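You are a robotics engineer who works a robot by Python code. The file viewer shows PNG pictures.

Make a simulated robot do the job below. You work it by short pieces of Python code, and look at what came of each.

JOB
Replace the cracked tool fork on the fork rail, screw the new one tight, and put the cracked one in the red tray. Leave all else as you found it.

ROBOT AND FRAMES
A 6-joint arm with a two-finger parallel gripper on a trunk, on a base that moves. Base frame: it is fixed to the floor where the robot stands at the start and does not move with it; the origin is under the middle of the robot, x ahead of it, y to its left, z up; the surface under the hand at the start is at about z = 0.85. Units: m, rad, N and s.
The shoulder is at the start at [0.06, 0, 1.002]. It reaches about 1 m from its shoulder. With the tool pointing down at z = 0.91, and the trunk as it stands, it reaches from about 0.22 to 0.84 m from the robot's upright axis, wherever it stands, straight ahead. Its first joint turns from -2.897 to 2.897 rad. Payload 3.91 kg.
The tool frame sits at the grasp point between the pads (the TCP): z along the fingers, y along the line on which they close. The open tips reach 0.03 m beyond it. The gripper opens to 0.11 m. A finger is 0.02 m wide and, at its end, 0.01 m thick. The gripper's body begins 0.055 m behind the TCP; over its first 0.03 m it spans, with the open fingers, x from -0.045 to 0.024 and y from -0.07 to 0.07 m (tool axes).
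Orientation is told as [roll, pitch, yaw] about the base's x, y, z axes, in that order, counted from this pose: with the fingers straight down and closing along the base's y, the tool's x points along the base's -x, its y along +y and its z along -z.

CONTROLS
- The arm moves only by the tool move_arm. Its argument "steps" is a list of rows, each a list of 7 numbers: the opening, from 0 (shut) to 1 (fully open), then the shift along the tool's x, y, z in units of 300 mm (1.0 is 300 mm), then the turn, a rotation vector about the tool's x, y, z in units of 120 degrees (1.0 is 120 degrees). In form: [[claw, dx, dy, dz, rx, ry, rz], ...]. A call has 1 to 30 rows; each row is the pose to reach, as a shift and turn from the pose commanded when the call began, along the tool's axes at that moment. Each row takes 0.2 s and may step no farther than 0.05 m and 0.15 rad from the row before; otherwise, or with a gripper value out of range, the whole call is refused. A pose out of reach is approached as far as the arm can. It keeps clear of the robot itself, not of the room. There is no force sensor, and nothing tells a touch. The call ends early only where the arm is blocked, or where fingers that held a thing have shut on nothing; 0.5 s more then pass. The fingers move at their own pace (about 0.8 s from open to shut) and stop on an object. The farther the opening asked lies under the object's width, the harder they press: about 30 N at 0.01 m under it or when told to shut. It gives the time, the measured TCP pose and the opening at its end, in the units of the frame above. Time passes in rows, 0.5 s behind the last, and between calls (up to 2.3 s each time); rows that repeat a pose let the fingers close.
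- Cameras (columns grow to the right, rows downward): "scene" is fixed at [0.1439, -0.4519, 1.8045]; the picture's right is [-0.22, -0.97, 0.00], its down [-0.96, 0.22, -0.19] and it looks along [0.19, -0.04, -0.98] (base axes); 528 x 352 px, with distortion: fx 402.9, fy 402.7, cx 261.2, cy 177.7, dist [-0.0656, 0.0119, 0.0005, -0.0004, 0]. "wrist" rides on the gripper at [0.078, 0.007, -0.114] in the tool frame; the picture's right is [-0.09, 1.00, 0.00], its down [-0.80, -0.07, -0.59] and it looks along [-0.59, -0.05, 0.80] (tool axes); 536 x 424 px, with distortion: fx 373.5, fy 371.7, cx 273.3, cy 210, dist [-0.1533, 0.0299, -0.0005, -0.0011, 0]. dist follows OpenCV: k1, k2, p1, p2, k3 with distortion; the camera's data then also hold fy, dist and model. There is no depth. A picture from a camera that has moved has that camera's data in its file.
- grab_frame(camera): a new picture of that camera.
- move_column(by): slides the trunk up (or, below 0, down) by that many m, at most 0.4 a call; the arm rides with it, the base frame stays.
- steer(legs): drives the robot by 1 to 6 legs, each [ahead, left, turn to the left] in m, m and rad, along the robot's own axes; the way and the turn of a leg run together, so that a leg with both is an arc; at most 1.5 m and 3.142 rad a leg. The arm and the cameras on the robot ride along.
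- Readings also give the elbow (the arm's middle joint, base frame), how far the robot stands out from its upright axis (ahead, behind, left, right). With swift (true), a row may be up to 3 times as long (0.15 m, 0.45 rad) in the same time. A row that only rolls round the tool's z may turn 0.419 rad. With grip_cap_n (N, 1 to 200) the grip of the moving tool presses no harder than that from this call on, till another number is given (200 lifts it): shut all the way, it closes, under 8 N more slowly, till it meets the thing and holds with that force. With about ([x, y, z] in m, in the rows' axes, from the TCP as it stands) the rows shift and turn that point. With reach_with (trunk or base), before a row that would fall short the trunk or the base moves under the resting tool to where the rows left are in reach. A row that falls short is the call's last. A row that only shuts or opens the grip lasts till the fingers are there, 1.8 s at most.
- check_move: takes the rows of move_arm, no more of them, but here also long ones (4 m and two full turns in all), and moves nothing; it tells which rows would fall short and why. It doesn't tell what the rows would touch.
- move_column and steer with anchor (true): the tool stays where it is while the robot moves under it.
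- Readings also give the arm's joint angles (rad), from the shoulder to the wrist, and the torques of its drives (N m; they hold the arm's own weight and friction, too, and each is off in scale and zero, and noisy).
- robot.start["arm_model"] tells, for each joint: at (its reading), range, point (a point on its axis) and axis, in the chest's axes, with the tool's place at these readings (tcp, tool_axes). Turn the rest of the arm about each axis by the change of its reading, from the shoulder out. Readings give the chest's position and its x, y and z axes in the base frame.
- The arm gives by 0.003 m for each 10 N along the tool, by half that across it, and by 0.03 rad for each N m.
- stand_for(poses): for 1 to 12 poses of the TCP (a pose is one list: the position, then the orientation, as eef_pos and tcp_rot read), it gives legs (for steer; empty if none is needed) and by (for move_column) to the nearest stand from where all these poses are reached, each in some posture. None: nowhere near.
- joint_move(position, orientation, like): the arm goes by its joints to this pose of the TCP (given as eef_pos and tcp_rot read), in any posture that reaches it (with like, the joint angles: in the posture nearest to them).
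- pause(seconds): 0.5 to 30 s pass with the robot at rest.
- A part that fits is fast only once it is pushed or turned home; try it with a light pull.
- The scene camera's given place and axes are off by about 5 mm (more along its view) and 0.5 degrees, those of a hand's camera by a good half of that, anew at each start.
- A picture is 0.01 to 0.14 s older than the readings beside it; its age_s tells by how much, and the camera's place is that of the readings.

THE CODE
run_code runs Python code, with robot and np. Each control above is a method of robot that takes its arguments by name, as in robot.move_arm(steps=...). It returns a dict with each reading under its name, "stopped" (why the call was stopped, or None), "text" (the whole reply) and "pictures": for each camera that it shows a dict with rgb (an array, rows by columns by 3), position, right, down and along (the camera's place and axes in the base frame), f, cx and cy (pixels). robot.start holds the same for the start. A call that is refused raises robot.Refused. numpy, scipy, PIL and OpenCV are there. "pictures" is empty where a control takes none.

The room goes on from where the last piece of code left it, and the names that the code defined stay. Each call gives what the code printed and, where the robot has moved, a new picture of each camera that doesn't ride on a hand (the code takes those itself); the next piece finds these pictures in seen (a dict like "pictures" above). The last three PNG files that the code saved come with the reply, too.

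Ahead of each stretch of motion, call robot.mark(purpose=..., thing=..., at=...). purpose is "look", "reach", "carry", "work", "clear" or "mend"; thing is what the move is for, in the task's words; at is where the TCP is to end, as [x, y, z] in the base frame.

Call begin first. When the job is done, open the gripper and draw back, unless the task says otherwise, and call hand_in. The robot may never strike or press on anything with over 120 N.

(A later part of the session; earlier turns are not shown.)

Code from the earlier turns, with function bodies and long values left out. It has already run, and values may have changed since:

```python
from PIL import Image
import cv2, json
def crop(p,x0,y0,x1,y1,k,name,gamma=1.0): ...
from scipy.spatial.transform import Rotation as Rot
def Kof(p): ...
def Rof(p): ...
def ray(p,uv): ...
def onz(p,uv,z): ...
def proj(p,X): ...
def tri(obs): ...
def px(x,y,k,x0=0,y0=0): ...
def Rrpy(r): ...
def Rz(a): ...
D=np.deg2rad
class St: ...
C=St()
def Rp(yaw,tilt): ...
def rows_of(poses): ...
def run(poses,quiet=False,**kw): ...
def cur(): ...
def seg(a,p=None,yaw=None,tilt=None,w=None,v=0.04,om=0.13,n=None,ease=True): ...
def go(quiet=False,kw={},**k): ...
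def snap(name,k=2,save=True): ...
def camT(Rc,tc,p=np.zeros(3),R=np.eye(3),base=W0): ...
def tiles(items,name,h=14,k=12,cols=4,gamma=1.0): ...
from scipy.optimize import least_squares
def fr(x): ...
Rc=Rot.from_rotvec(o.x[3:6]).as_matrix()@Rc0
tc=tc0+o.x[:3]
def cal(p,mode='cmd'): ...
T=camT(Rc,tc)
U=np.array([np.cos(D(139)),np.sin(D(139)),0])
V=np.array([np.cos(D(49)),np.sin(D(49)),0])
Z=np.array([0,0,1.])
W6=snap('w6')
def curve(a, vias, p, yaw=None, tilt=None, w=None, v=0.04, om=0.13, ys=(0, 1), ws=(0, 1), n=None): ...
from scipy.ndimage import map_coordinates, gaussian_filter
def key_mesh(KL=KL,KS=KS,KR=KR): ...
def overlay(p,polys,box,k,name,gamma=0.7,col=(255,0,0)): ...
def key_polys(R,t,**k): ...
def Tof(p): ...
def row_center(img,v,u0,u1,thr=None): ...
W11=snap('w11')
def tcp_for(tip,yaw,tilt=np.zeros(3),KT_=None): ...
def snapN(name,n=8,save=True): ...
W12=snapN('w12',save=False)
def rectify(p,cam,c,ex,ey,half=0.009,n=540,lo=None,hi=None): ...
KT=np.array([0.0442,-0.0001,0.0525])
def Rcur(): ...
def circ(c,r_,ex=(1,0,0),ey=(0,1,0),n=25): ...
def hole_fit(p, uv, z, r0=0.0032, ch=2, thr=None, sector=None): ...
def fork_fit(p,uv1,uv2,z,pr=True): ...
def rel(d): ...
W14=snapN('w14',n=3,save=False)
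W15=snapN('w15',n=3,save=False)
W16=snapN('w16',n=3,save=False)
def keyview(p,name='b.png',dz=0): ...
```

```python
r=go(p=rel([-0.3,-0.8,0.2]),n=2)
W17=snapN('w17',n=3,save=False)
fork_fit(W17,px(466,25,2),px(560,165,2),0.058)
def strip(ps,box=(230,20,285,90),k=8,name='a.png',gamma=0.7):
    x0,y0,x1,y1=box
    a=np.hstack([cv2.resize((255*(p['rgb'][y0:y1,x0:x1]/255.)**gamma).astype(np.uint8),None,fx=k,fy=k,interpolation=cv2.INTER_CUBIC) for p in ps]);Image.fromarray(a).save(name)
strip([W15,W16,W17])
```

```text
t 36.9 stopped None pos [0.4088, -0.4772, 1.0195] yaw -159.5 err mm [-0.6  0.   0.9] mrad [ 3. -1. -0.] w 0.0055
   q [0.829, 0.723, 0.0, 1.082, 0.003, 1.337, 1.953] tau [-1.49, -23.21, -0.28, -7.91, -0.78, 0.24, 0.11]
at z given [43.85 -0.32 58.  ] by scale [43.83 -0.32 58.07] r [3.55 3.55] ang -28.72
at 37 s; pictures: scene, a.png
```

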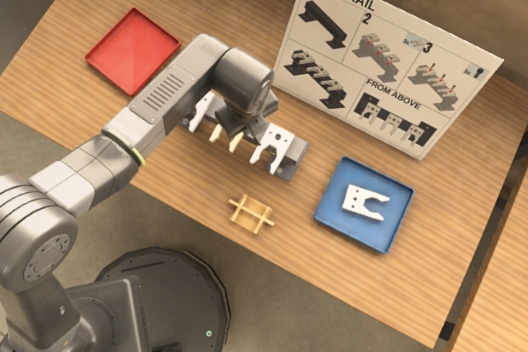

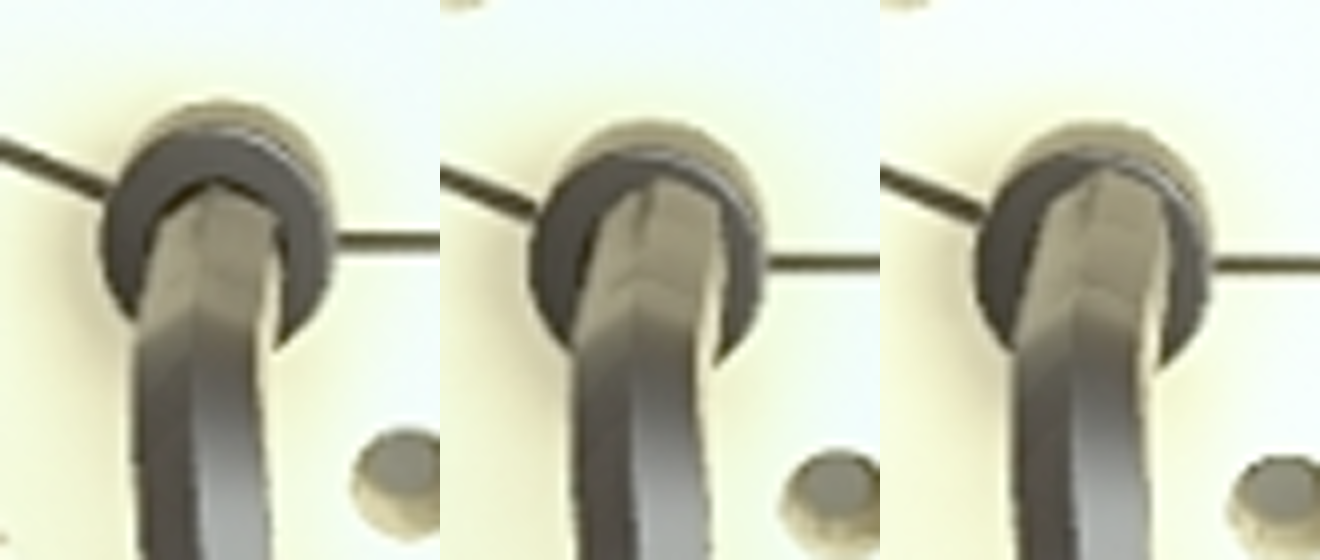

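```python
for p in (W6,W11,W12,W15,W17):
    g=p['rgb'].astype(float);gr=(g[:,:,1]-g[:,:,0])
    print(np.round(gr[225,203:212]),np.round(gr[165,228:236]),np.round(gr[165,296:304]))
c11=fork_fit(W11,px(766,236,2),px(758,391,2),0.0245)[1]
ims=[]
for hh in (0.007,0.008,0.009):
    a=rectify(W11,T,c11-[0,0,hh],[0,1,0],[1,0,0],n=450,lo=10,hi=160).copy()
    cv2.circle(a,(225,225),int(6.5*25),(255,0,0),1);cv2.circle(a,(225,225),int(3.8*25),(255,0,0),1);ims.append(a)
ims2=[]
for p,z in ((W15,0.0612),(W16,0.0594),(W17,0.0581)):
    c_=fork_fit(p,px(466,25,2),px(560,165,2),z)[1]
    a=rectify(p,T,c_-[0,0,0.008],[0,1,0],[1,0,0],n=450,lo=10,hi=200).copy()
    cv2.circle(a,(225,225),int(6.5*25),(255,0,0),1)
    cv2.polylines(a,[np.int32([[225+86.6*np.sin(t),225-86.6*np.cos(t)] for t in D(60)*np.arange(6)])],True,(255,0,0),1);ims2.append(a)
Image.fromarray(np.vstack([np.hstack(ims),np.hstack(ims2)])).save('a.png')
strip([W15,W17],box=(225,30,300,260),k=5,name='b.png',gamma=0.5)
```

```text
[-35. -34. -30. -19.   0.  17.  28.  34.  38.] [-37. -28.  -7.  14.  26.  33.  36.  37.] [ 50.  50.  48.  40.  17. -10. -28. -36.]
[-29. -29. -27. -21.  -7.   9.  22.  29.  32.] [-27. -22.  -9.  10.  26.  33.  37.  37.] [ 51.  51.  49.  38.  16.  -9. -21. -25.]
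[-29. -28. -26. -20.  -7.  10.  22.  31.  35.] [-12.  -9.   1.  14.  25.  30.  33.  35.] [51. 52. 51. 43. 28. 14.  7.  5.]
[-30. -29. -26. -18.  -1.  18.  33.  41.  44.] [-26. -21.  -5.  17.  34.  41.  43.  45.] [53. 53. 50. 41. 27. 14.  7.  4.]
[-31. -28. -27. -18.  -1.  19.  34.  42.  46.] [-27. -21.  -5.  18.  35.  41.  43.  45.] [55. 55. 51. 43. 29. 13.  4.  3.]
at z given [ 1.34 49.51 24.5 ] by scale [ 1.13 49.61 24.86] r [3.39 3.48] ang -1.65
at z given [44.47 -0.13 61.2 ] by scale [44.47 -0.13 61.2 ] r [3.6  3.59] ang -28.75
at z given [43.72 -0.69 59.4 ] by scale [43.73 -0.69 59.35] r [3.58 3.61] ang -28.73
at z given [43.83 -0.32 58.1 ] by scale [43.83 -0.32 58.07] r [3.55 3.55] ang -28.72
at 37 s; pictures: a.png, b.png
```

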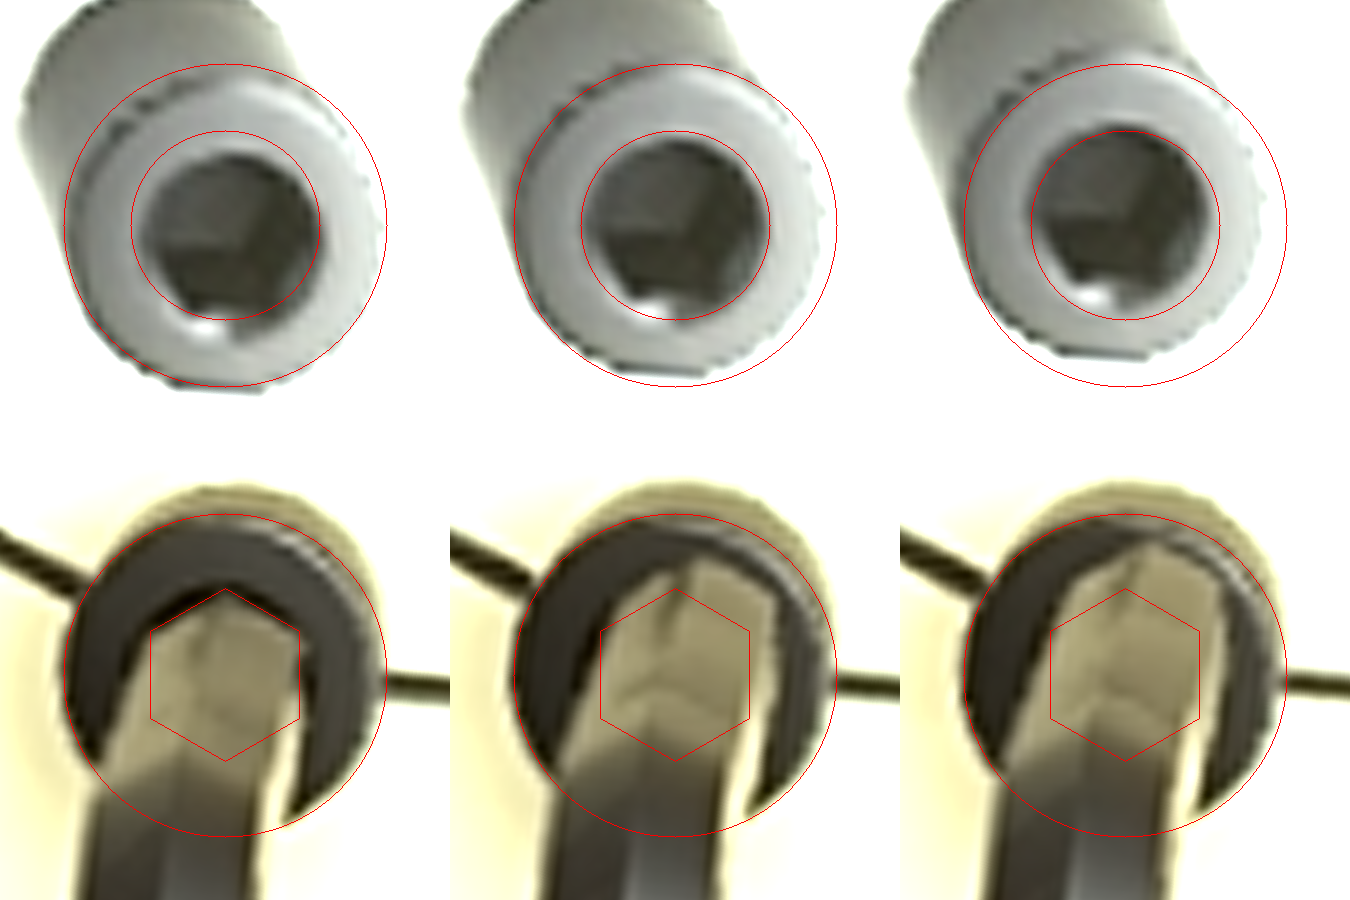

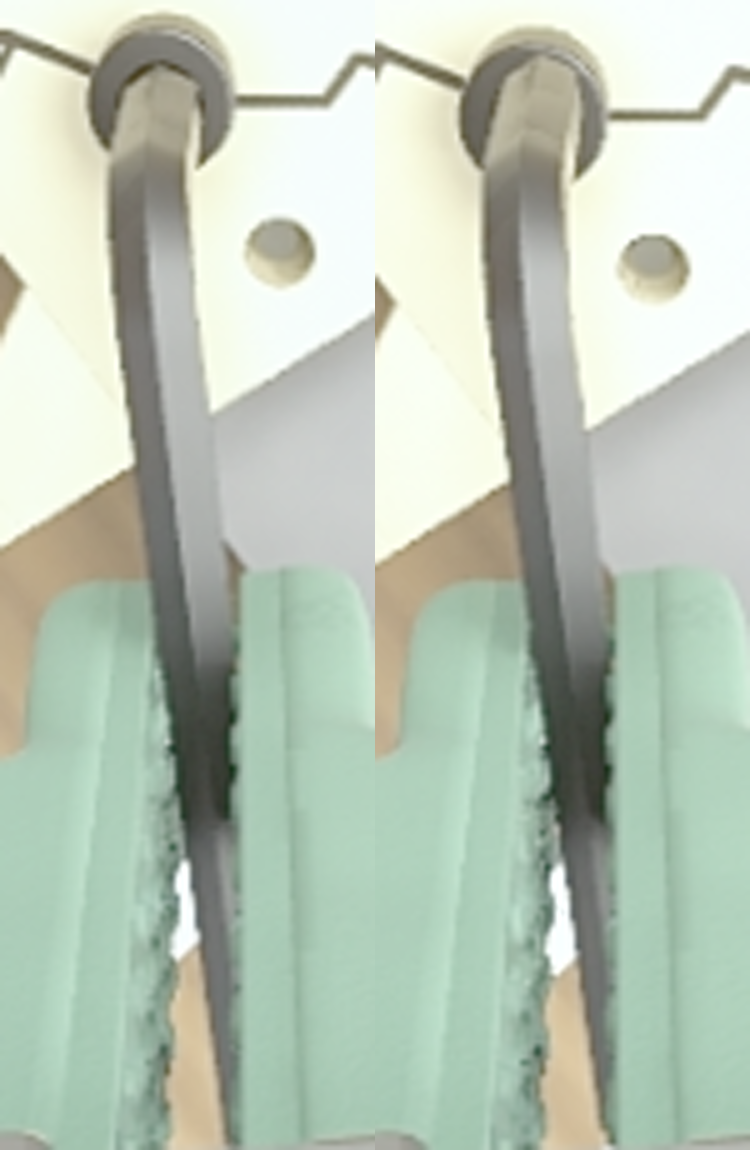

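```python
SK=C.p+Rcur()@np.array([0.04383,-0.00032,0.0501]);print(SK)
KT=np.array([0.0457,0.0002,0.0501])
robot.mark(purpose='mend',thing='hex key',at=list(tcp_for(SK-0.004*Z,C.yaw,[0,-0.045,0])))
tl=np.array([0,-0.045,0])
P=[(C.p+0.0012*Z,C.yaw,C.tilt,0.0)]
P+=seg(P[-1],p=tcp_for(SK+0.0012*Z,C.yaw,tl),tilt=tl,n=3)
r=run(P,grip_cap_n=60)
W18=snapN('w18',n=3,save=False)
print(r['text'])
strip([W15,W17,W18])
```

```text
[ 0.4504 -0.4616  0.9685]
t 38.1 stopped None pos [0.4098, -0.4756, 1.0214] yaw -159.5 err mm [ 0.1  1.  -0.4] mrad [2. 3. 3.] w 0.0055
   q [0.81, 0.726, 0.0, 1.075, -0.042, 1.36, 1.981] tau [-0.29, -23.24, -0.51, -8.56, -1.05, 0.28, 0.01]
t: 38.1
eef_pos: [0.4098, -0.4756, 1.0214]
tcp_rot: [-0.003, -0.047, -2.781]
width: 0.0055
joint angles: [0.81, 0.726, 0.0, 1.075, -0.042, 1.36, 1.981]
joint torques: [-0.29, -23.24, -0.51, -8.56, -1.05, 0.28, 0.01]
elbow: [0.2308, -0.1775, 1.3581]
joints allow a turn about the tool's z of: [0.873, -4.887]
trunk travel left (down, up): [-0.417, 0.123]
robot x, y, heading: [-0.0007, -0.0031, 0.003]
stands out: [0.519, 0.28, 0.28, 0.536]
chest position: [-0.0001, -0.0013, 1.0031]
chest axes: [[1.0, 0.0, -0.0009], [0.0, 1.0, 0.0016], [0.0009, -0.0016, 1.0]]
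at 38 s; pictures: scene, a.png
```

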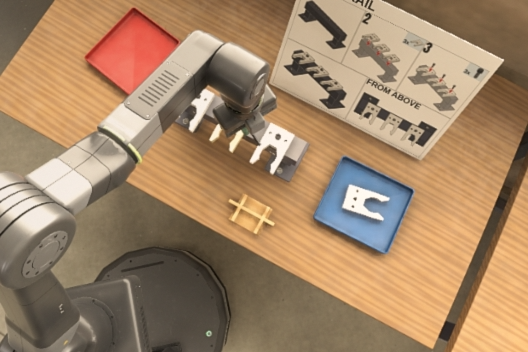

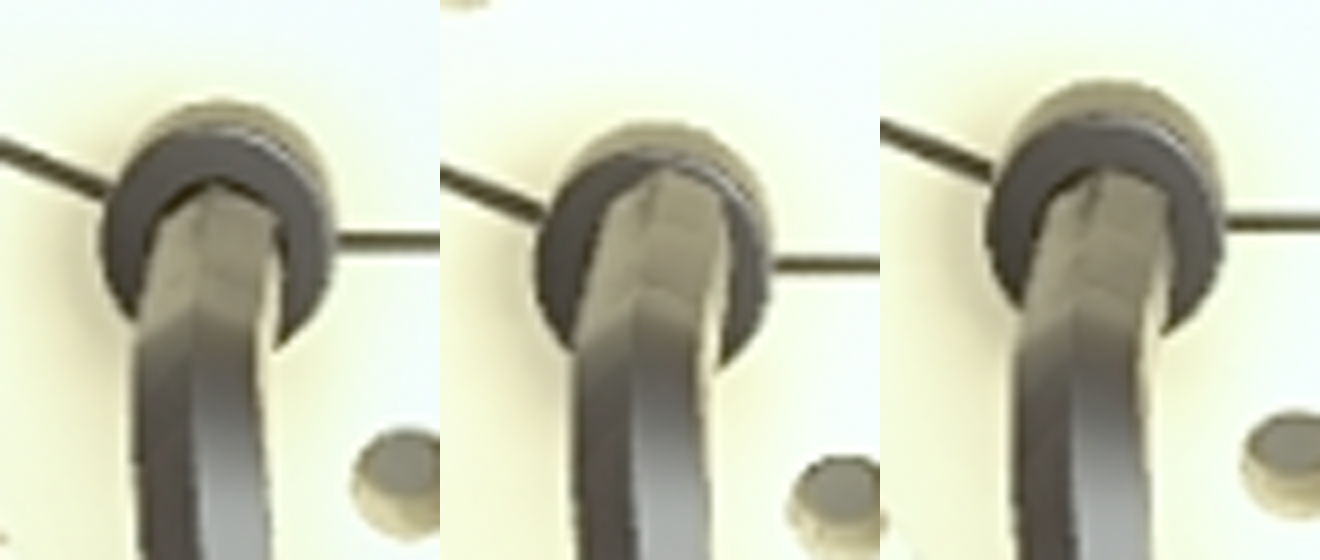

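```python
def Rt(p): return Rot.from_rotvec(p['cmd'][2]).as_matrix()
def TL(p): return camT(Rt(p)@Rc,Rt(p)@tc,base=p)
def hole_fit(p,uv,z,r0=0.0034,ch=2,thr=None,sector=None):
    T=TL(p)
    img=p.get('img',p['rgb'].astype(float))[:,:,ch];c=onz(T,uv,z)
    for it in range(4):
        pts=[]
        for a in (np.linspace(0,2*np.pi,36,endpoint=False) if sector is None else D(np.array(sector))):
            rr=np.linspace(r0+0.002,r0-0.002,61);P_=c+rr[:,None]*np.array([np.cos(a),np.sin(a),0]);q=proj(T,P_)
            if q[:,1].min()<0.0: continue
            g=map_coordinates(img,[q[:,1],q[:,0]],order=1);th=thr or (g[:4].mean()-35)
            if g[0]<200: continue
            i=np.argmax(g<th)
            if i>0: pts.append(P_[i-1]+(P_[i]-P_[i-1])*(g[i-1]-th)/(g[i-1]-g[i]))
        pts=np.array(pts)
        o=least_squares(lambda x:(np.linalg.norm(pts[:,:2]-x[:2],axis=1)-x[2])*1e4,[c[0],c[1],r0],loss='soft_l1',x_scale=1e-3)
        c=np.array([o.x[0],o.x[1],z])
    return c,o.x[2]
def fork_at(p,c,ang=None,pr=True):
    # c: guess of the fork's screw hole (top face) in the level tool frame
    T=TL(p);t_=T['position'];ang=(p['cmd'][1]-D(-131.3)) if ang is None else D(ang)
    d=0.019*np.array([np.cos(ang),np.sin(ang),0]);c=np.array(c,float)
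    (a,ra),(b,rb)=hole_fit(p,proj(T,c+d)[0],c[2]),hole_fit(p,proj(T,c-d)[0],c[2])
    k=0.038/np.linalg.norm(a-b);a2=t_+(a-t_)*k;b2=t_+(b-t_)*k
    ang=np.rad2deg(np.arctan2((a-b)[1],(a-b)[0]))
    if pr: print('fork at z given',np.round((a+b)/2*1e3,2),'by scale',np.round((a2+b2)/2*1e3,2),'r',np.round([ra*1e3,rb*1e3],2),'ang %.2f'%ang)
    return (a2+b2)/2
def sockview(p,c,h=0.008):
    a=rectify(p,TL(p),c-[0,0,h],[0,1,0],[1,0,0],n=450,lo=10,hi=200).copy()
    cv2.circle(a,(225,225),int(6.5*25),(255,0,0),1)
    cv2.polylines(a,[np.int32([[225+86.6*np.sin(t),225-86.6*np.cos(t)] for t in D(60)*np.arange(6)])],True,(255,0,0),1);return a
def rel(d): return C.p+Rp(C.yaw,np.zeros(3))@(np.array(d,float)*1e-3)
SV=[]
def look_key(name,dz=0.008,h=0.008):
    p=snapN(name,n=3,save=False);k=Rt(p)@KT;c=fork_at(p,k+[0,0,dz]);print('head top - tip',np.round((c-[0,0,h]-k)*1e3,2))
    SV.append(sockview(p,c,h));Image.fromarray(np.hstack(SV[-3:])).save('a.png');return p,c
W18,c=look_key('w18',0.009)
```

```text
fork at z given [43.24  0.52 61.11] by scale [43.24  0.52 61.11] r [3.58 3.52] ang -28.65
head top - tip [-0.16  0.32  1.  ]
at 38 s; pictures: a.png
```

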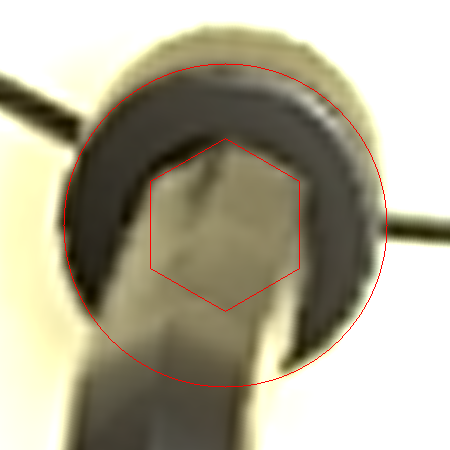

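```python
robot.mark(purpose='work',thing='screw of the cracked fork',at=list(C.p-0.005*Z))
r=go(p=rel([0,0,1.6]),n=3)
W19,c=look_key('w19',0.008)
```

```text
t 39.0 stopped None pos [0.4095, -0.4745, 1.0212] yaw -159.5 err mm [-0.2  2.1  1. ] mrad [2. 3. 3.] w 0.0055
   q [0.812, 0.728, 0.0, 1.077, -0.042, 1.356, 1.981] tau [-1.62, -23.79, 0.21, -8.1, -0.78, 0.12, 0.04]
fork at z given [43.15 -0.05 60.11] by scale [43.13 -0.06 60.19] r [3.54 3.52] ang -28.75
head top - tip [-0.27 -0.26  0.08]
at 39 s; pictures: scene, a.png
```

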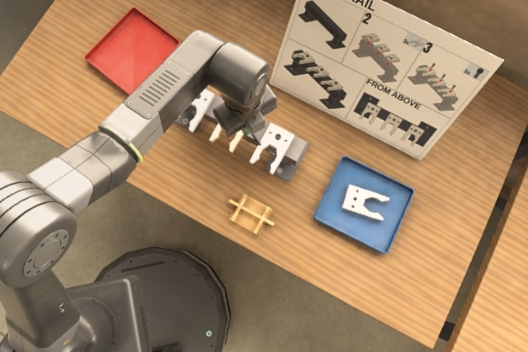

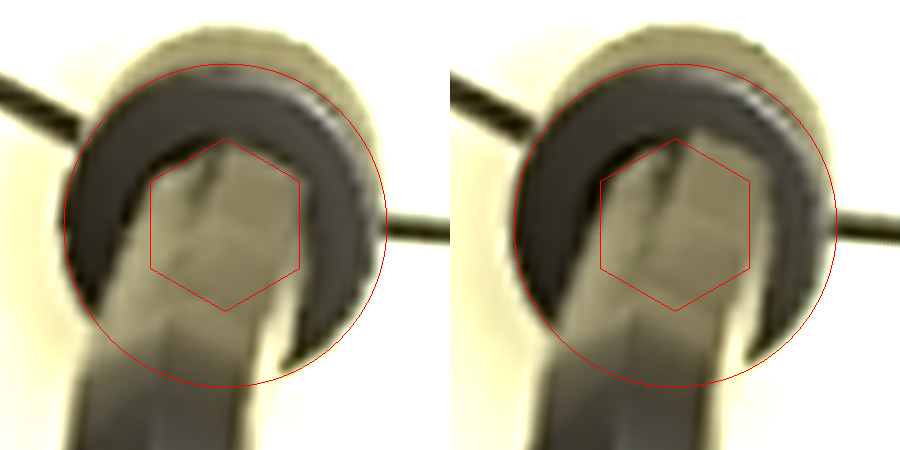

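```python
KT[1]=0.0006
r=go(p=rel([-0.35,-0.7,0.2]),n=2)
W20,c=look_key('w20',0.008)
```

```text
t 39.5 stopped None pos [0.4093, -0.4746, 1.02] yaw -159.5 err mm [ 0.2  1.5 -0. ] mrad [2. 3. 3.] w 0.0055
   q [0.812, 0.726, 0.0, 1.08, -0.042, 1.354, 1.981] tau [-0.64, -23.79, -0.02, -8.11, -1.07, 0.13, -0.02]
fork at z given [43.1   0.79 60.11] by scale [43.23  0.81 59.59] r [3.59 3.57] ang -28.68
head top - tip [-0.17  0.21 -0.51]
at 40 s; pictures: scene, a.png
```

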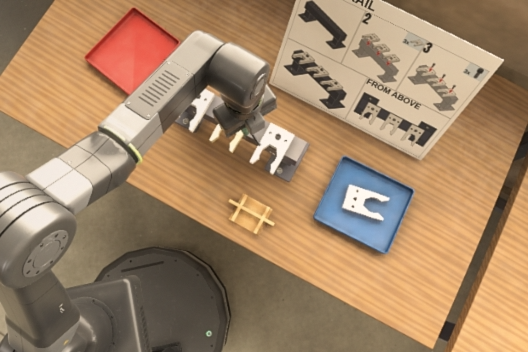

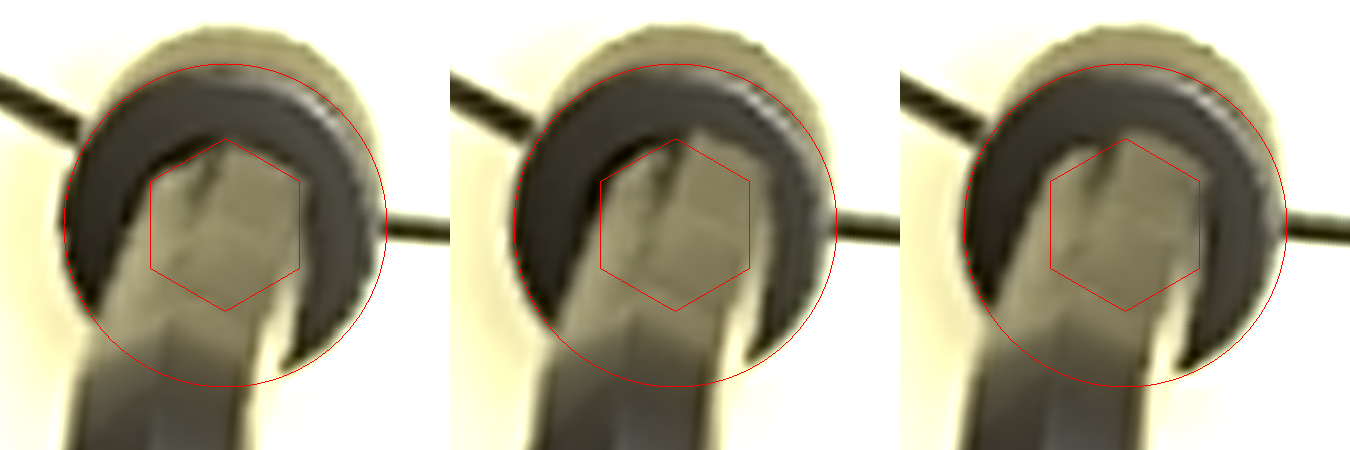

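```python
r=go(p=rel([-0.5,0,0.7]),n=2)
W21,c=look_key('w21',0.007)
strip([W19,W20,W21],name='b.png')
```

```text
t 40.0 stopped None pos [0.4096, -0.4763, 1.0211] yaw -159.5 err mm [ 1.  -0.1  1.8] mrad [2. 3. 1.] w 0.0055
   q [0.812, 0.726, 0.0, 1.082, -0.042, 1.351, 1.981] tau [-0.7, -22.93, 0.07, -8.5, -0.74, 0.27, -0.03]
fork at z given [43.8   1.21 59.11] by scale [43.85  1.22 58.87] r [3.61 3.55] ang -28.66
head top - tip [ 0.45  0.62 -1.24]
at 40 s; pictures: scene, a.png, b.png
```

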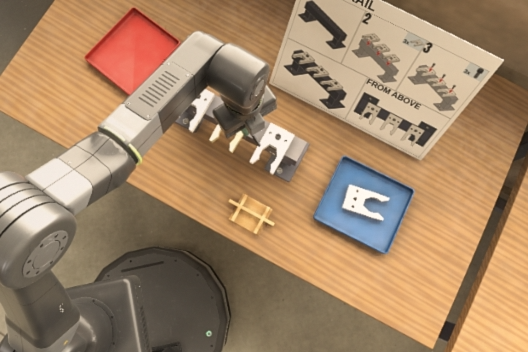

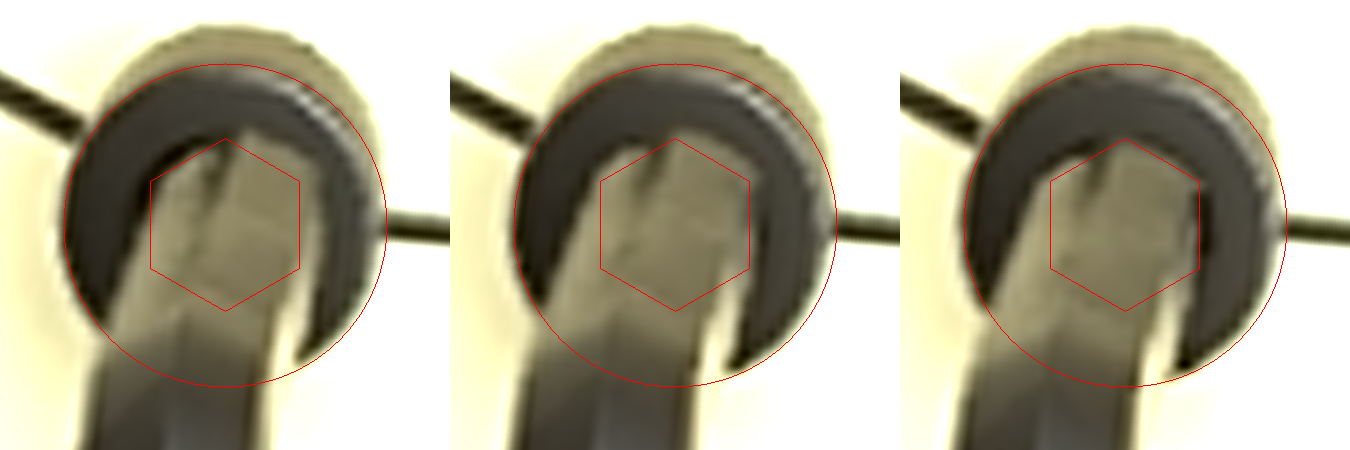

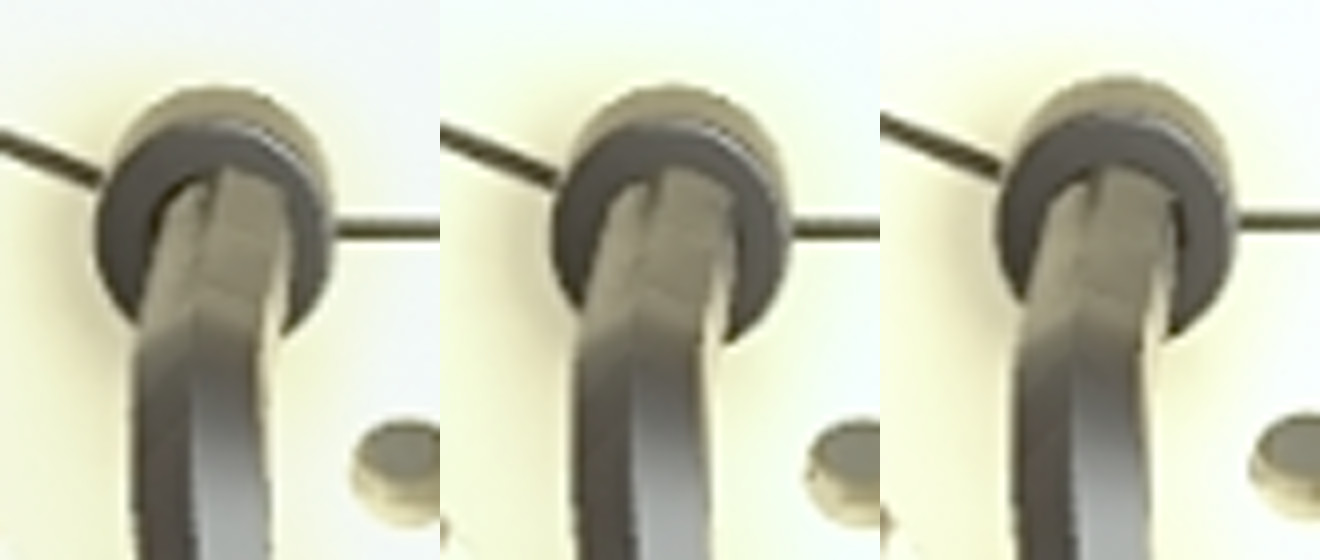

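```python
r=go(p=rel([0.05,0.2,1.6]),n=3)
W22,c=look_key('w22',0.0055)
strip([W20,W21,W22],name='b.png')
```

```text
t 40.7 stopped None pos [0.4084, -0.4745, 1.0187] yaw -159.5 err mm [-0.3  1.9  1. ] mrad [2. 3. 1.] w 0.0056
   q [0.812, 0.728, 0.0, 1.086, -0.042, 1.347, 1.981] tau [-1.39, -21.52, 0.11, -7.42, -0.42, 0.12, -0.03]
fork at z given [44.38  1.34 57.61] by scale [44.31  1.33 57.88] r [3.58 3.5 ] ang -28.66
head top - tip [ 0.91  0.73 -2.23]
at 41 s; pictures: scene, a.png, b.png
```

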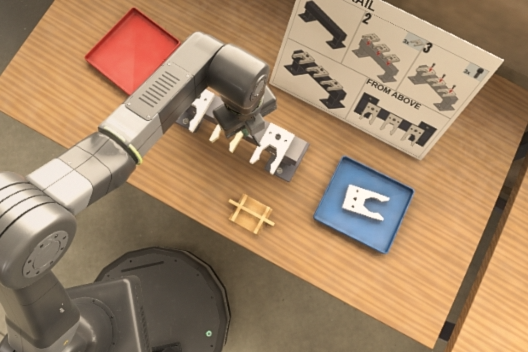

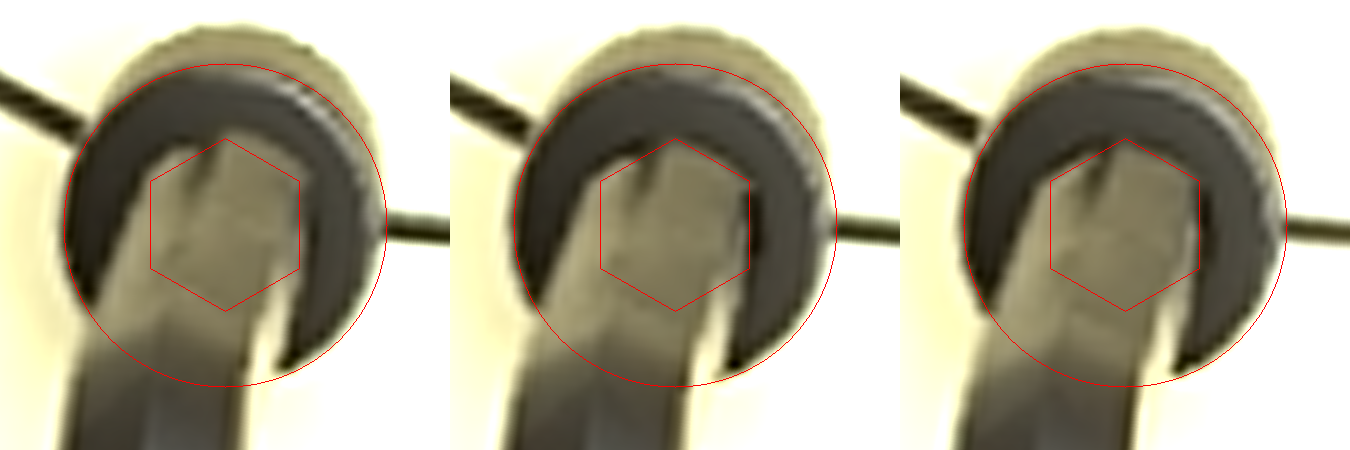

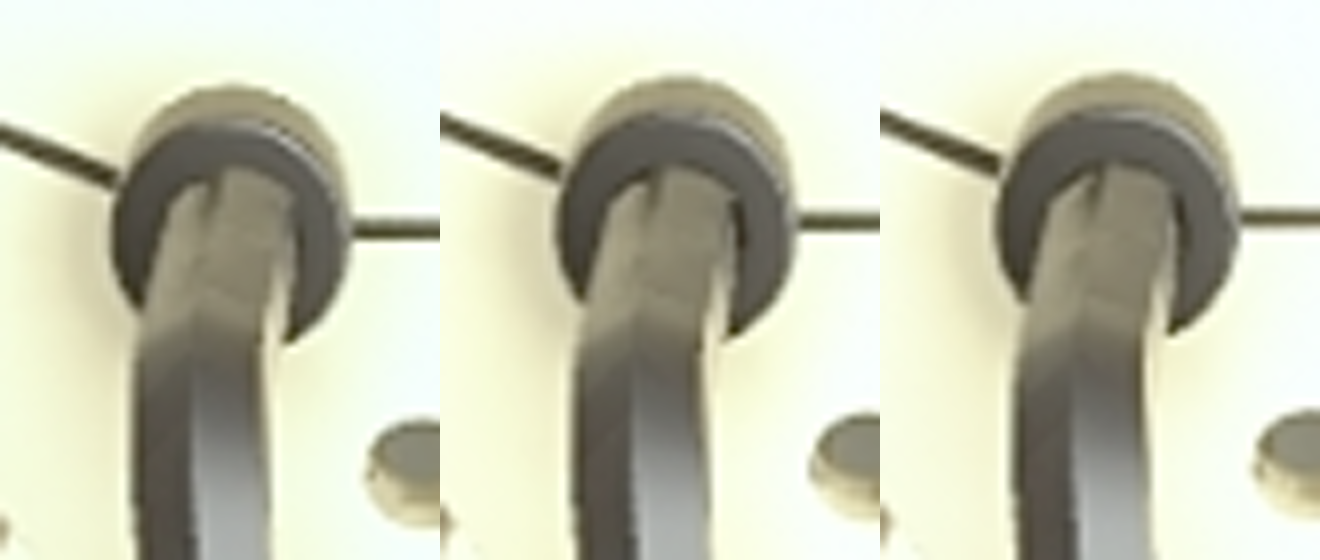

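```python
def spin(a,cx,dyaw,dz=0,om=0.13,n=None,w=None):
    # turn about the upright axis through cx (level tool frame x,y)
    ax=a[0]+Rp(a[1],np.zeros(3))@np.array([cx[0],cx[1],0])
    if n is None: n=max(1,int(np.ceil(abs(dyaw)/om)))
    out=[]
    for t in np.arange(1,n+1)/n:
        y=a[1]+dyaw*t
        out.append((ax-Rp(y,np.zeros(3))@np.array([cx[0],cx[1],0])+Z*dz*t,y,a[2].copy(),a[3] if w is None else w))
    return out
a=(rel([0.2,0.7,0]),C.yaw,C.tilt.copy(),0.0)
cx=(0.0441,0.0006)
P=[a]+spin(a,cx,D(-5),n=2)
P+=spin(P[-1],cx,D(10),n=4,dz=-0.0003)
r=run(P)
W23,c=look_key('w23',0.0055)
strip([W21,W22,W23],name='b.png')
```

```text
t 42.7 stopped None pos [0.4099, -0.4796, 1.0175] yaw -154.5 err mm [-0.7  0.9  0.1] mrad [-1.  0. -3.] w 0.0055
   q [0.813, 0.733, 0.0, 1.077, -0.045, 1.344, 1.895] tau [0.04, -22.98, 0.25, -8.69, -0.93, 0.35, 0.02]
fork at z given [43.75  0.9  57.61] by scale [43.88  0.92 57.12] r [3.58 3.59] ang -23.80
head top - tip [ 0.48  0.32 -2.98]
at 43 s; pictures: scene, a.png, b.png
```

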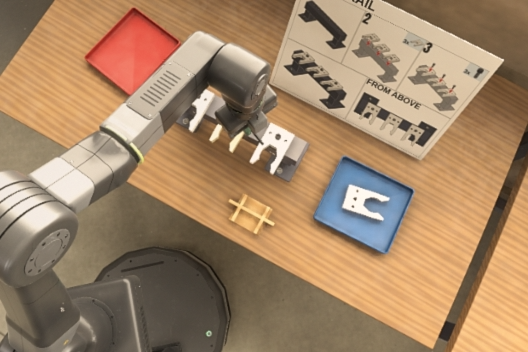

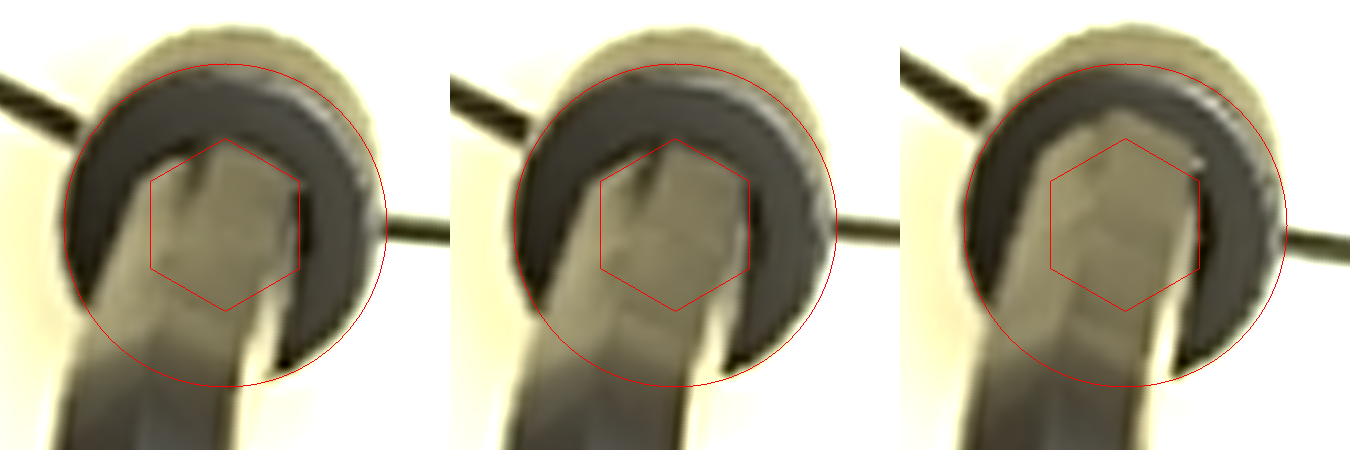

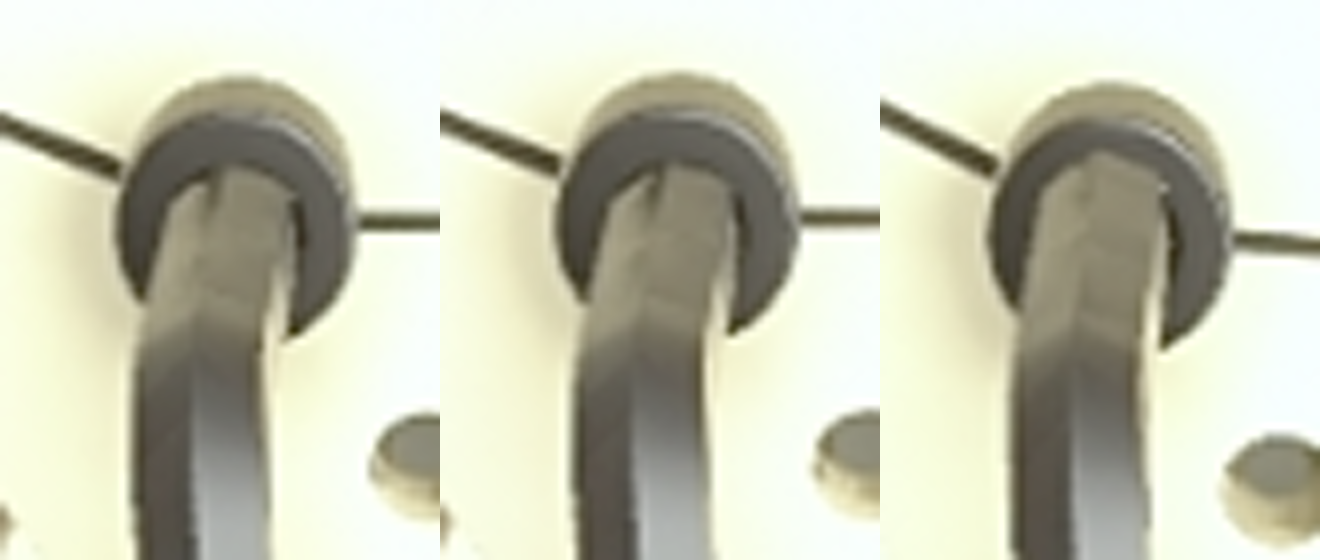

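```python
M=np.array([0.4512,-0.462,0.0])
KT=np.array([0.0472,0.0006,0.0470]);tl=np.array([0,-0.081,0])
tg=tcp_for(M+0.046*U+0.047*V+Z*(0.9605+0.0035-0.0315),D(-131),tl);print(tg)
robot.mark(purpose='mend',thing='hex key',at=list(tg))
top=tg.copy();top[2]=C.p[2]+0.004
P=curve(cur(),[C.p+0.012*Z,top+0.02*Z,top+0.015*Z],top-0.004*Z,yaw=D(-131),tilt=tl,v=0.025,ys=(0.1,0.9))
P+=seg(P[-1],p=tg+0.011*Z,n=2)
for p in P: 
    t_=p[0]+Rp(p[1],p[2])@KT-M;print(np.round([t_@U,t_@V,t_[2]],4))
r=run(P)
W24=snapN('w24',n=2)
c=fork_at(W24,[-0.004,0.046,0.034]);print(Rt(W24)@KT)
```

```text
[ 0.4185 -0.4286  0.9832]
[0.0036 0.0053 0.9751]
[0.0142 0.0167 0.9804]
[0.0254 0.0283 0.9835]
[0.0368 0.0397 0.9837]
[0.0456 0.0468 0.9745]
[0.046  0.047  0.9667]
[0.046  0.047  0.9551]
[0.046  0.047  0.9435]
t 44.8 stopped None pos [0.4181, -0.4271, 0.993] yaw -131.0 err mm [-0.4  1.5 -1.2] mrad [ 2. -2. -6.] w 0.0055
   q [0.728, 0.674, 0.0, 1.262, -0.082, 1.208, 1.593] tau [-0.41, -22.11, 0.36, -7.24, -0.92, 0.2, 0.05]
fork at z given [-5.27 47.46 34.  ] by scale [-4.28 47.07 32.53] r [3.66 3.69] ang -0.47
[0.0432 0.0006 0.0507]
at 45 s; pictures: scene, w24.png
```

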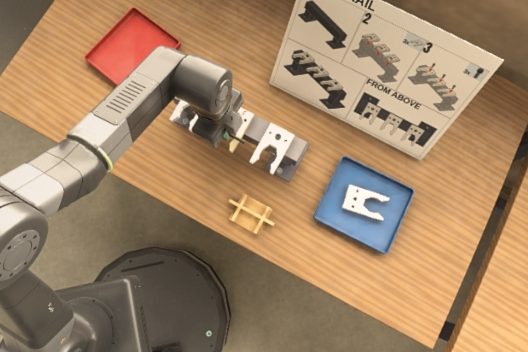

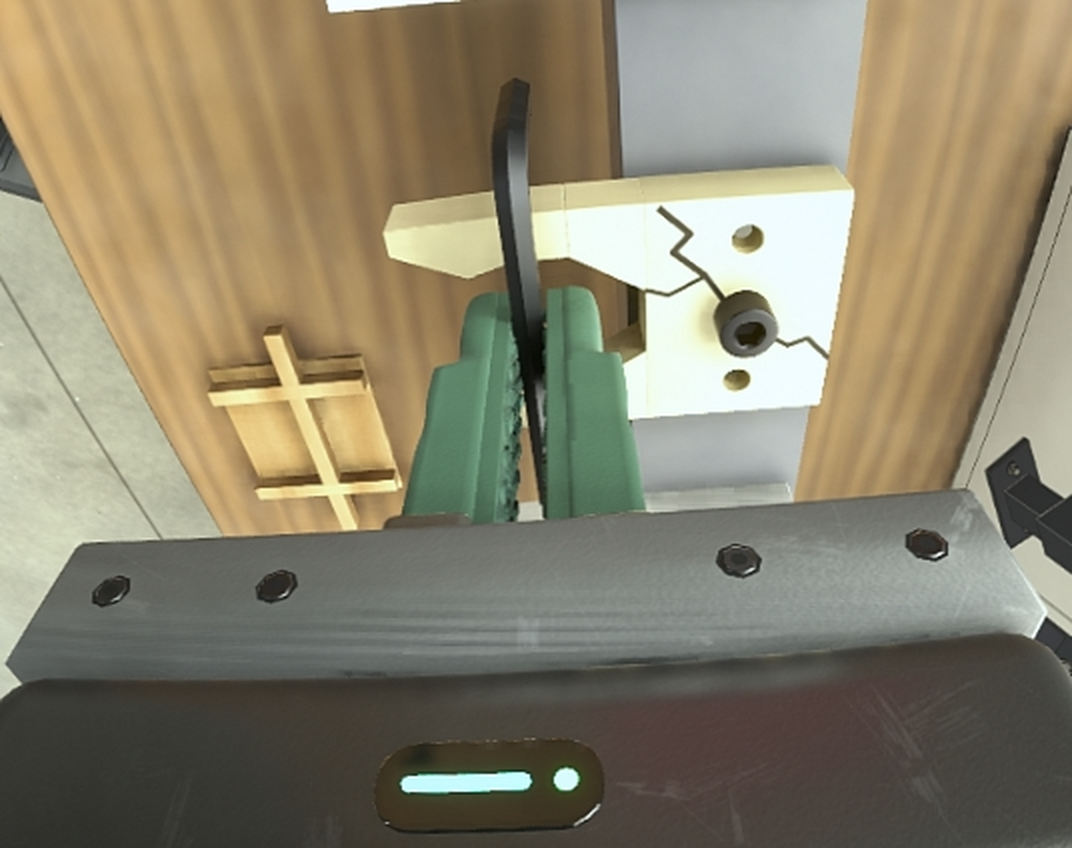

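```python
P=seg(cur(),p=rel([0,0.5,10.6]),n=3)
P+=[P[-1],(P[-1][0],P[-1][1],P[-1][2],0.014)]
b0=P[-1][0].copy()
tg=b0+0.0377*V;tg[2]=0.994
P+=curve(P[-1],[b0+0.022*Z,b0+0.024*Z+0.005*V,tg+0.012*Z],tg,tilt=[0,0,0],v=0.02)
r=run(P,grip_cap_n=200)
W25=snapN('w25',n=2)
c=fork_at(W25,[-0.042,0.046,0.033])
```

```text
t 47.3 stopped None pos [0.4433, -0.3983, 0.9943] yaw -131.0 err mm [-0.3  2.2  0.3] mrad [-2.  7.  0.] w 0.0139
   q [0.684, 0.668, 0.0, 1.251, -0.005, 1.223, 1.604] tau [-0.46, -21.1, 0.15, -8.05, -0.79, 0.36, -0.1]
fork at z given [-41.27  45.92  33.  ] by scale [-43.24  46.49  35.38] r [3.65 3.51] ang -0.07
at 47 s; pictures: scene, w25.png
```

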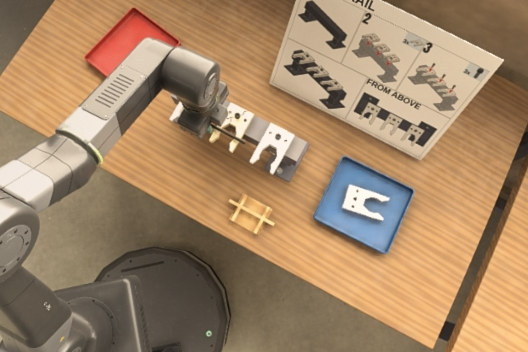

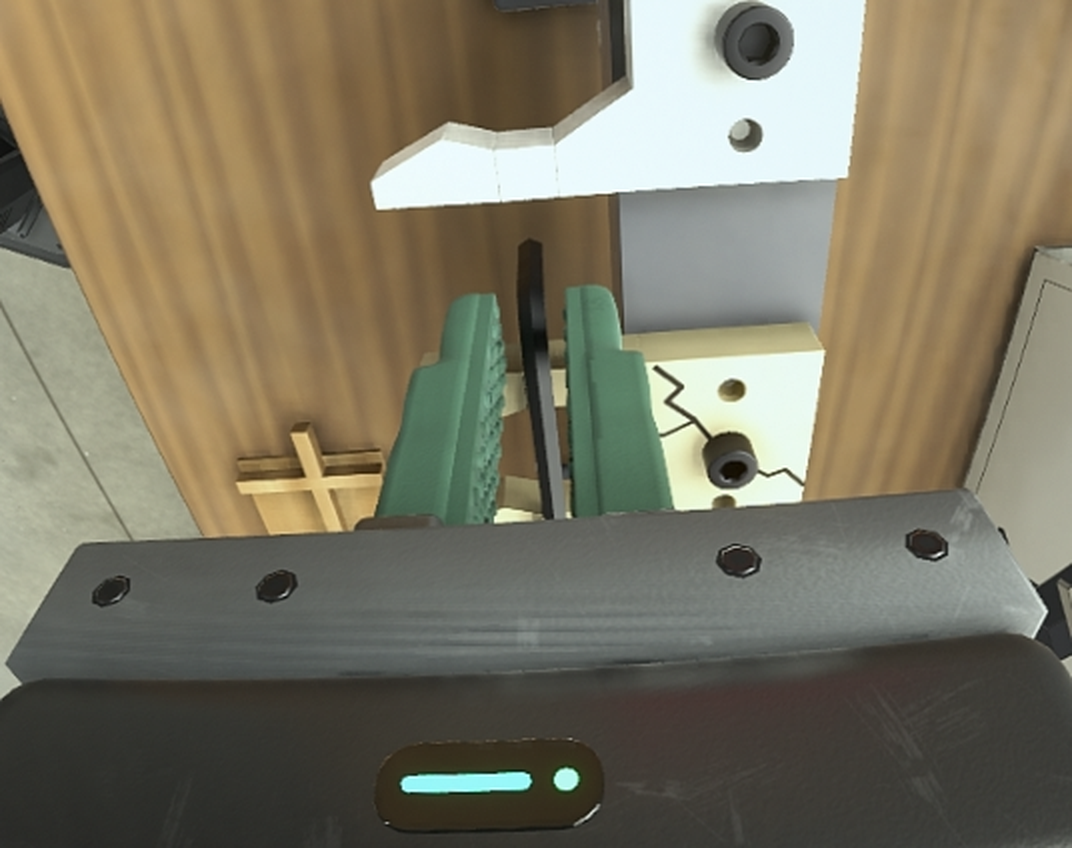

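```python
overlay(Tof(W25),key_polys(np.eye(3),[0.0055,0.0005,0.0300],KS=0.0315),(220,100,320,265),6,'b.png',gamma=0.5)
P=seg(cur(),p=rel([0,0.4,15.5]),n=3)
P+=[P[-1],(P[-1][0],P[-1][1],P[-1][2],0.0)]
r=run(P)
W26=snapN('w26',n=3)
```

```text
t 48.8 stopped None pos [0.4433, -0.3995, 0.9789] yaw -131.0 err mm [-0.6  1.2  0.4] mrad [-2.  1.  1.] w 0.0054
   q [0.688, 0.686, 0.0, 1.271, 0.0, 1.183, 1.599] tau [-0.69, -21.85, 0.26, -7.99, -0.79, 0.22, 0.0]
at 49 s; pictures: scene, b.png, w26.png
```

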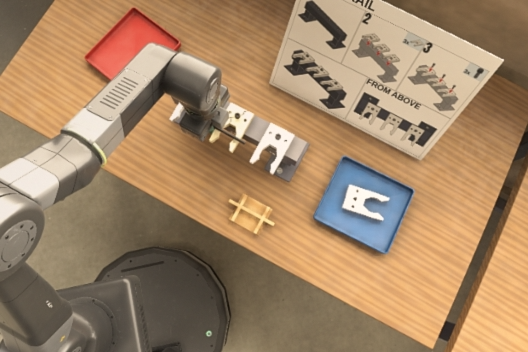

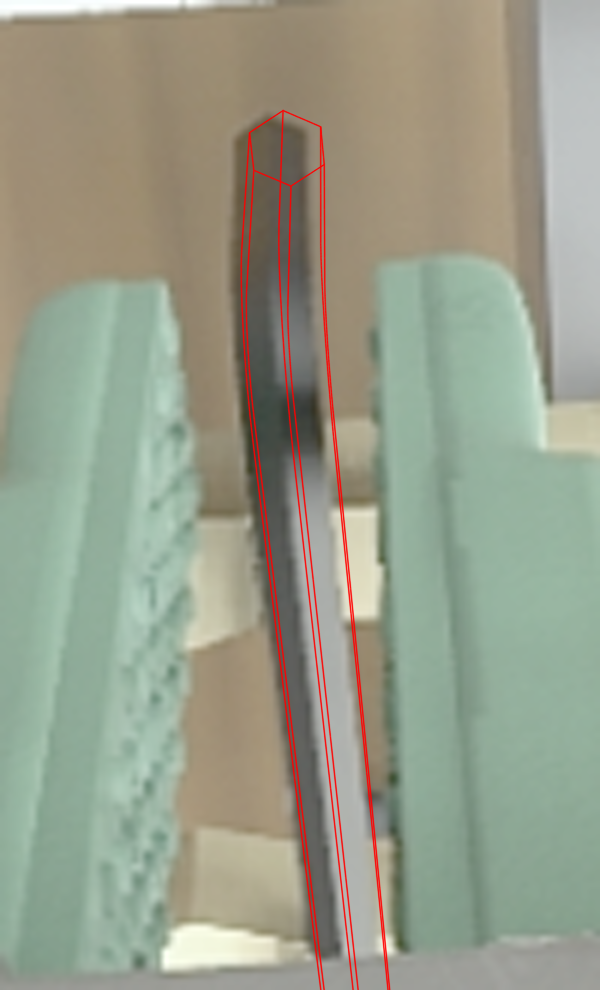

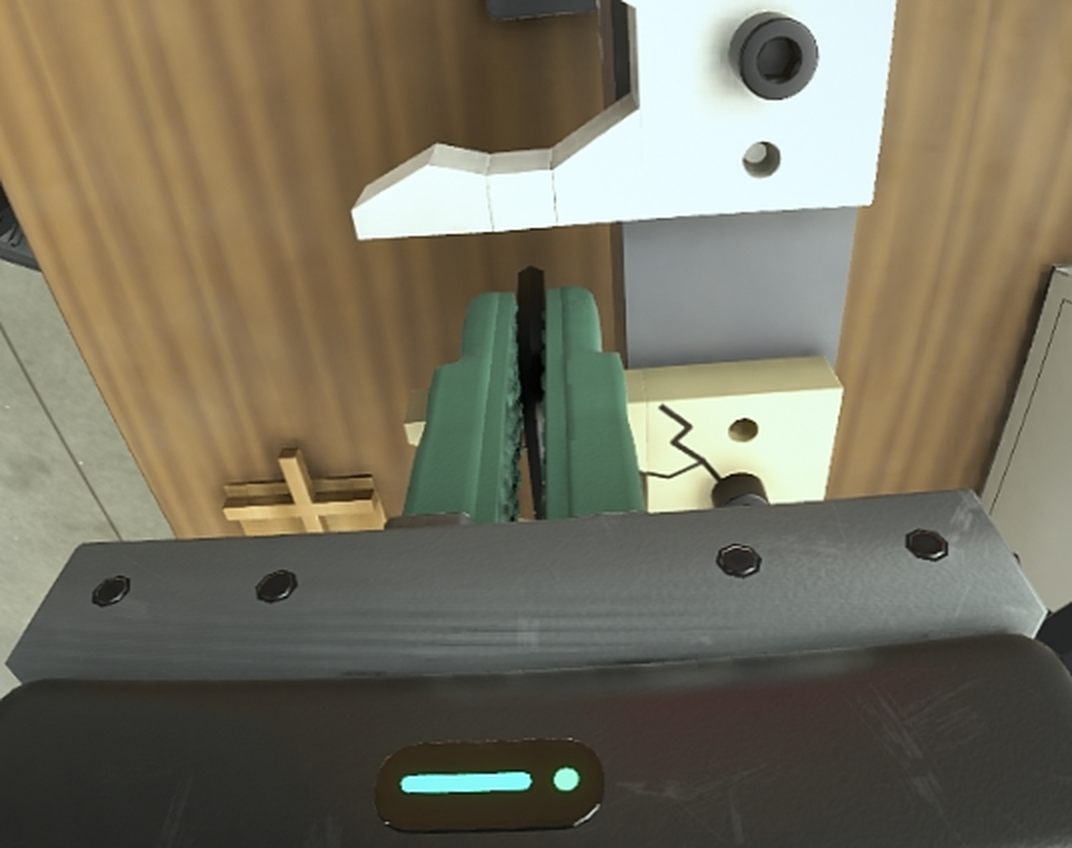

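```python
a_,_=hole_fit(W26,px(762,159,2),0.018);b_,_=hole_fit(W26,px(742.5,430,2),0.018,ch=1)
k=0.062/np.linalg.norm(a_-b_);print(tc+(a_-tc)*k,tc+(b_-tc)*k)
zf=(tc+(a_-tc)*k)[2];zt=zf-0.0033+0.0315
ap=onz(T,px(531,265,2),zt);print(ap)
KT=np.array([ap[0]-0.0033,ap[1],zt]);print(KT)
overlay(Tof(W26),key_polys(np.eye(3),KT-[0,0,0.0315],KS=0.0315),(240,120,290,180),14,'b.png',gamma=0.5)
SK=np.array([0.4506,-0.4617,0.9683])
tg=tcp_for(SK+0.002*Z,D(-159.5))
robot.mark(purpose='carry',thing='hex key',at=list(tg-0.006*Z))
P=curve(cur(),[C.p+0.06*Z,C.p+0.065*Z-0.005*V,tg+0.02*Z],tg+0.003*Z,yaw=D(-159.5),v=0.025,ys=(0.3,0.95))
P+=seg(P[-1],p=tg,n=1)
for p in P: 
    t_=p[0]+Rp(p[1],p[2])@KT-M;print(np.round([t_@U,t_@V,t_[2]],4))
r=run(P)
W27=snapN('w27',n=3)
```

```text
[0.0384 0.0455 0.0184] [-0.0236  0.0456  0.0184]
[ 0.008  -0.0001  0.0466]
[ 0.0047 -0.0001  0.0466]
[0.0457 0.046  0.9434]
[0.0448 0.0444 0.9662]
[0.0398 0.0388 0.9822]
[0.0285 0.0269 0.989 ]
[0.0157 0.0142 0.9875]
[0.0037 0.0027 0.9803]
[ 0.0006 -0.0002  0.9733]
[ 0.0006 -0.0002  0.9703]
t 50.9 stopped None pos [0.4464, -0.4625, 1.0184] yaw -159.5 err mm [0.1 0.9 1.5] mrad [ 2. -6. -3.] w 0.0054
   q [0.766, 0.749, 0.0, 1.042, 0.002, 1.347, 2.021] tau [-0.16, -23.02, 0.31, -8.01, -0.88, 0.24, 0.09]
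at 51 s; pictures: scene, b.png, w27.png
```

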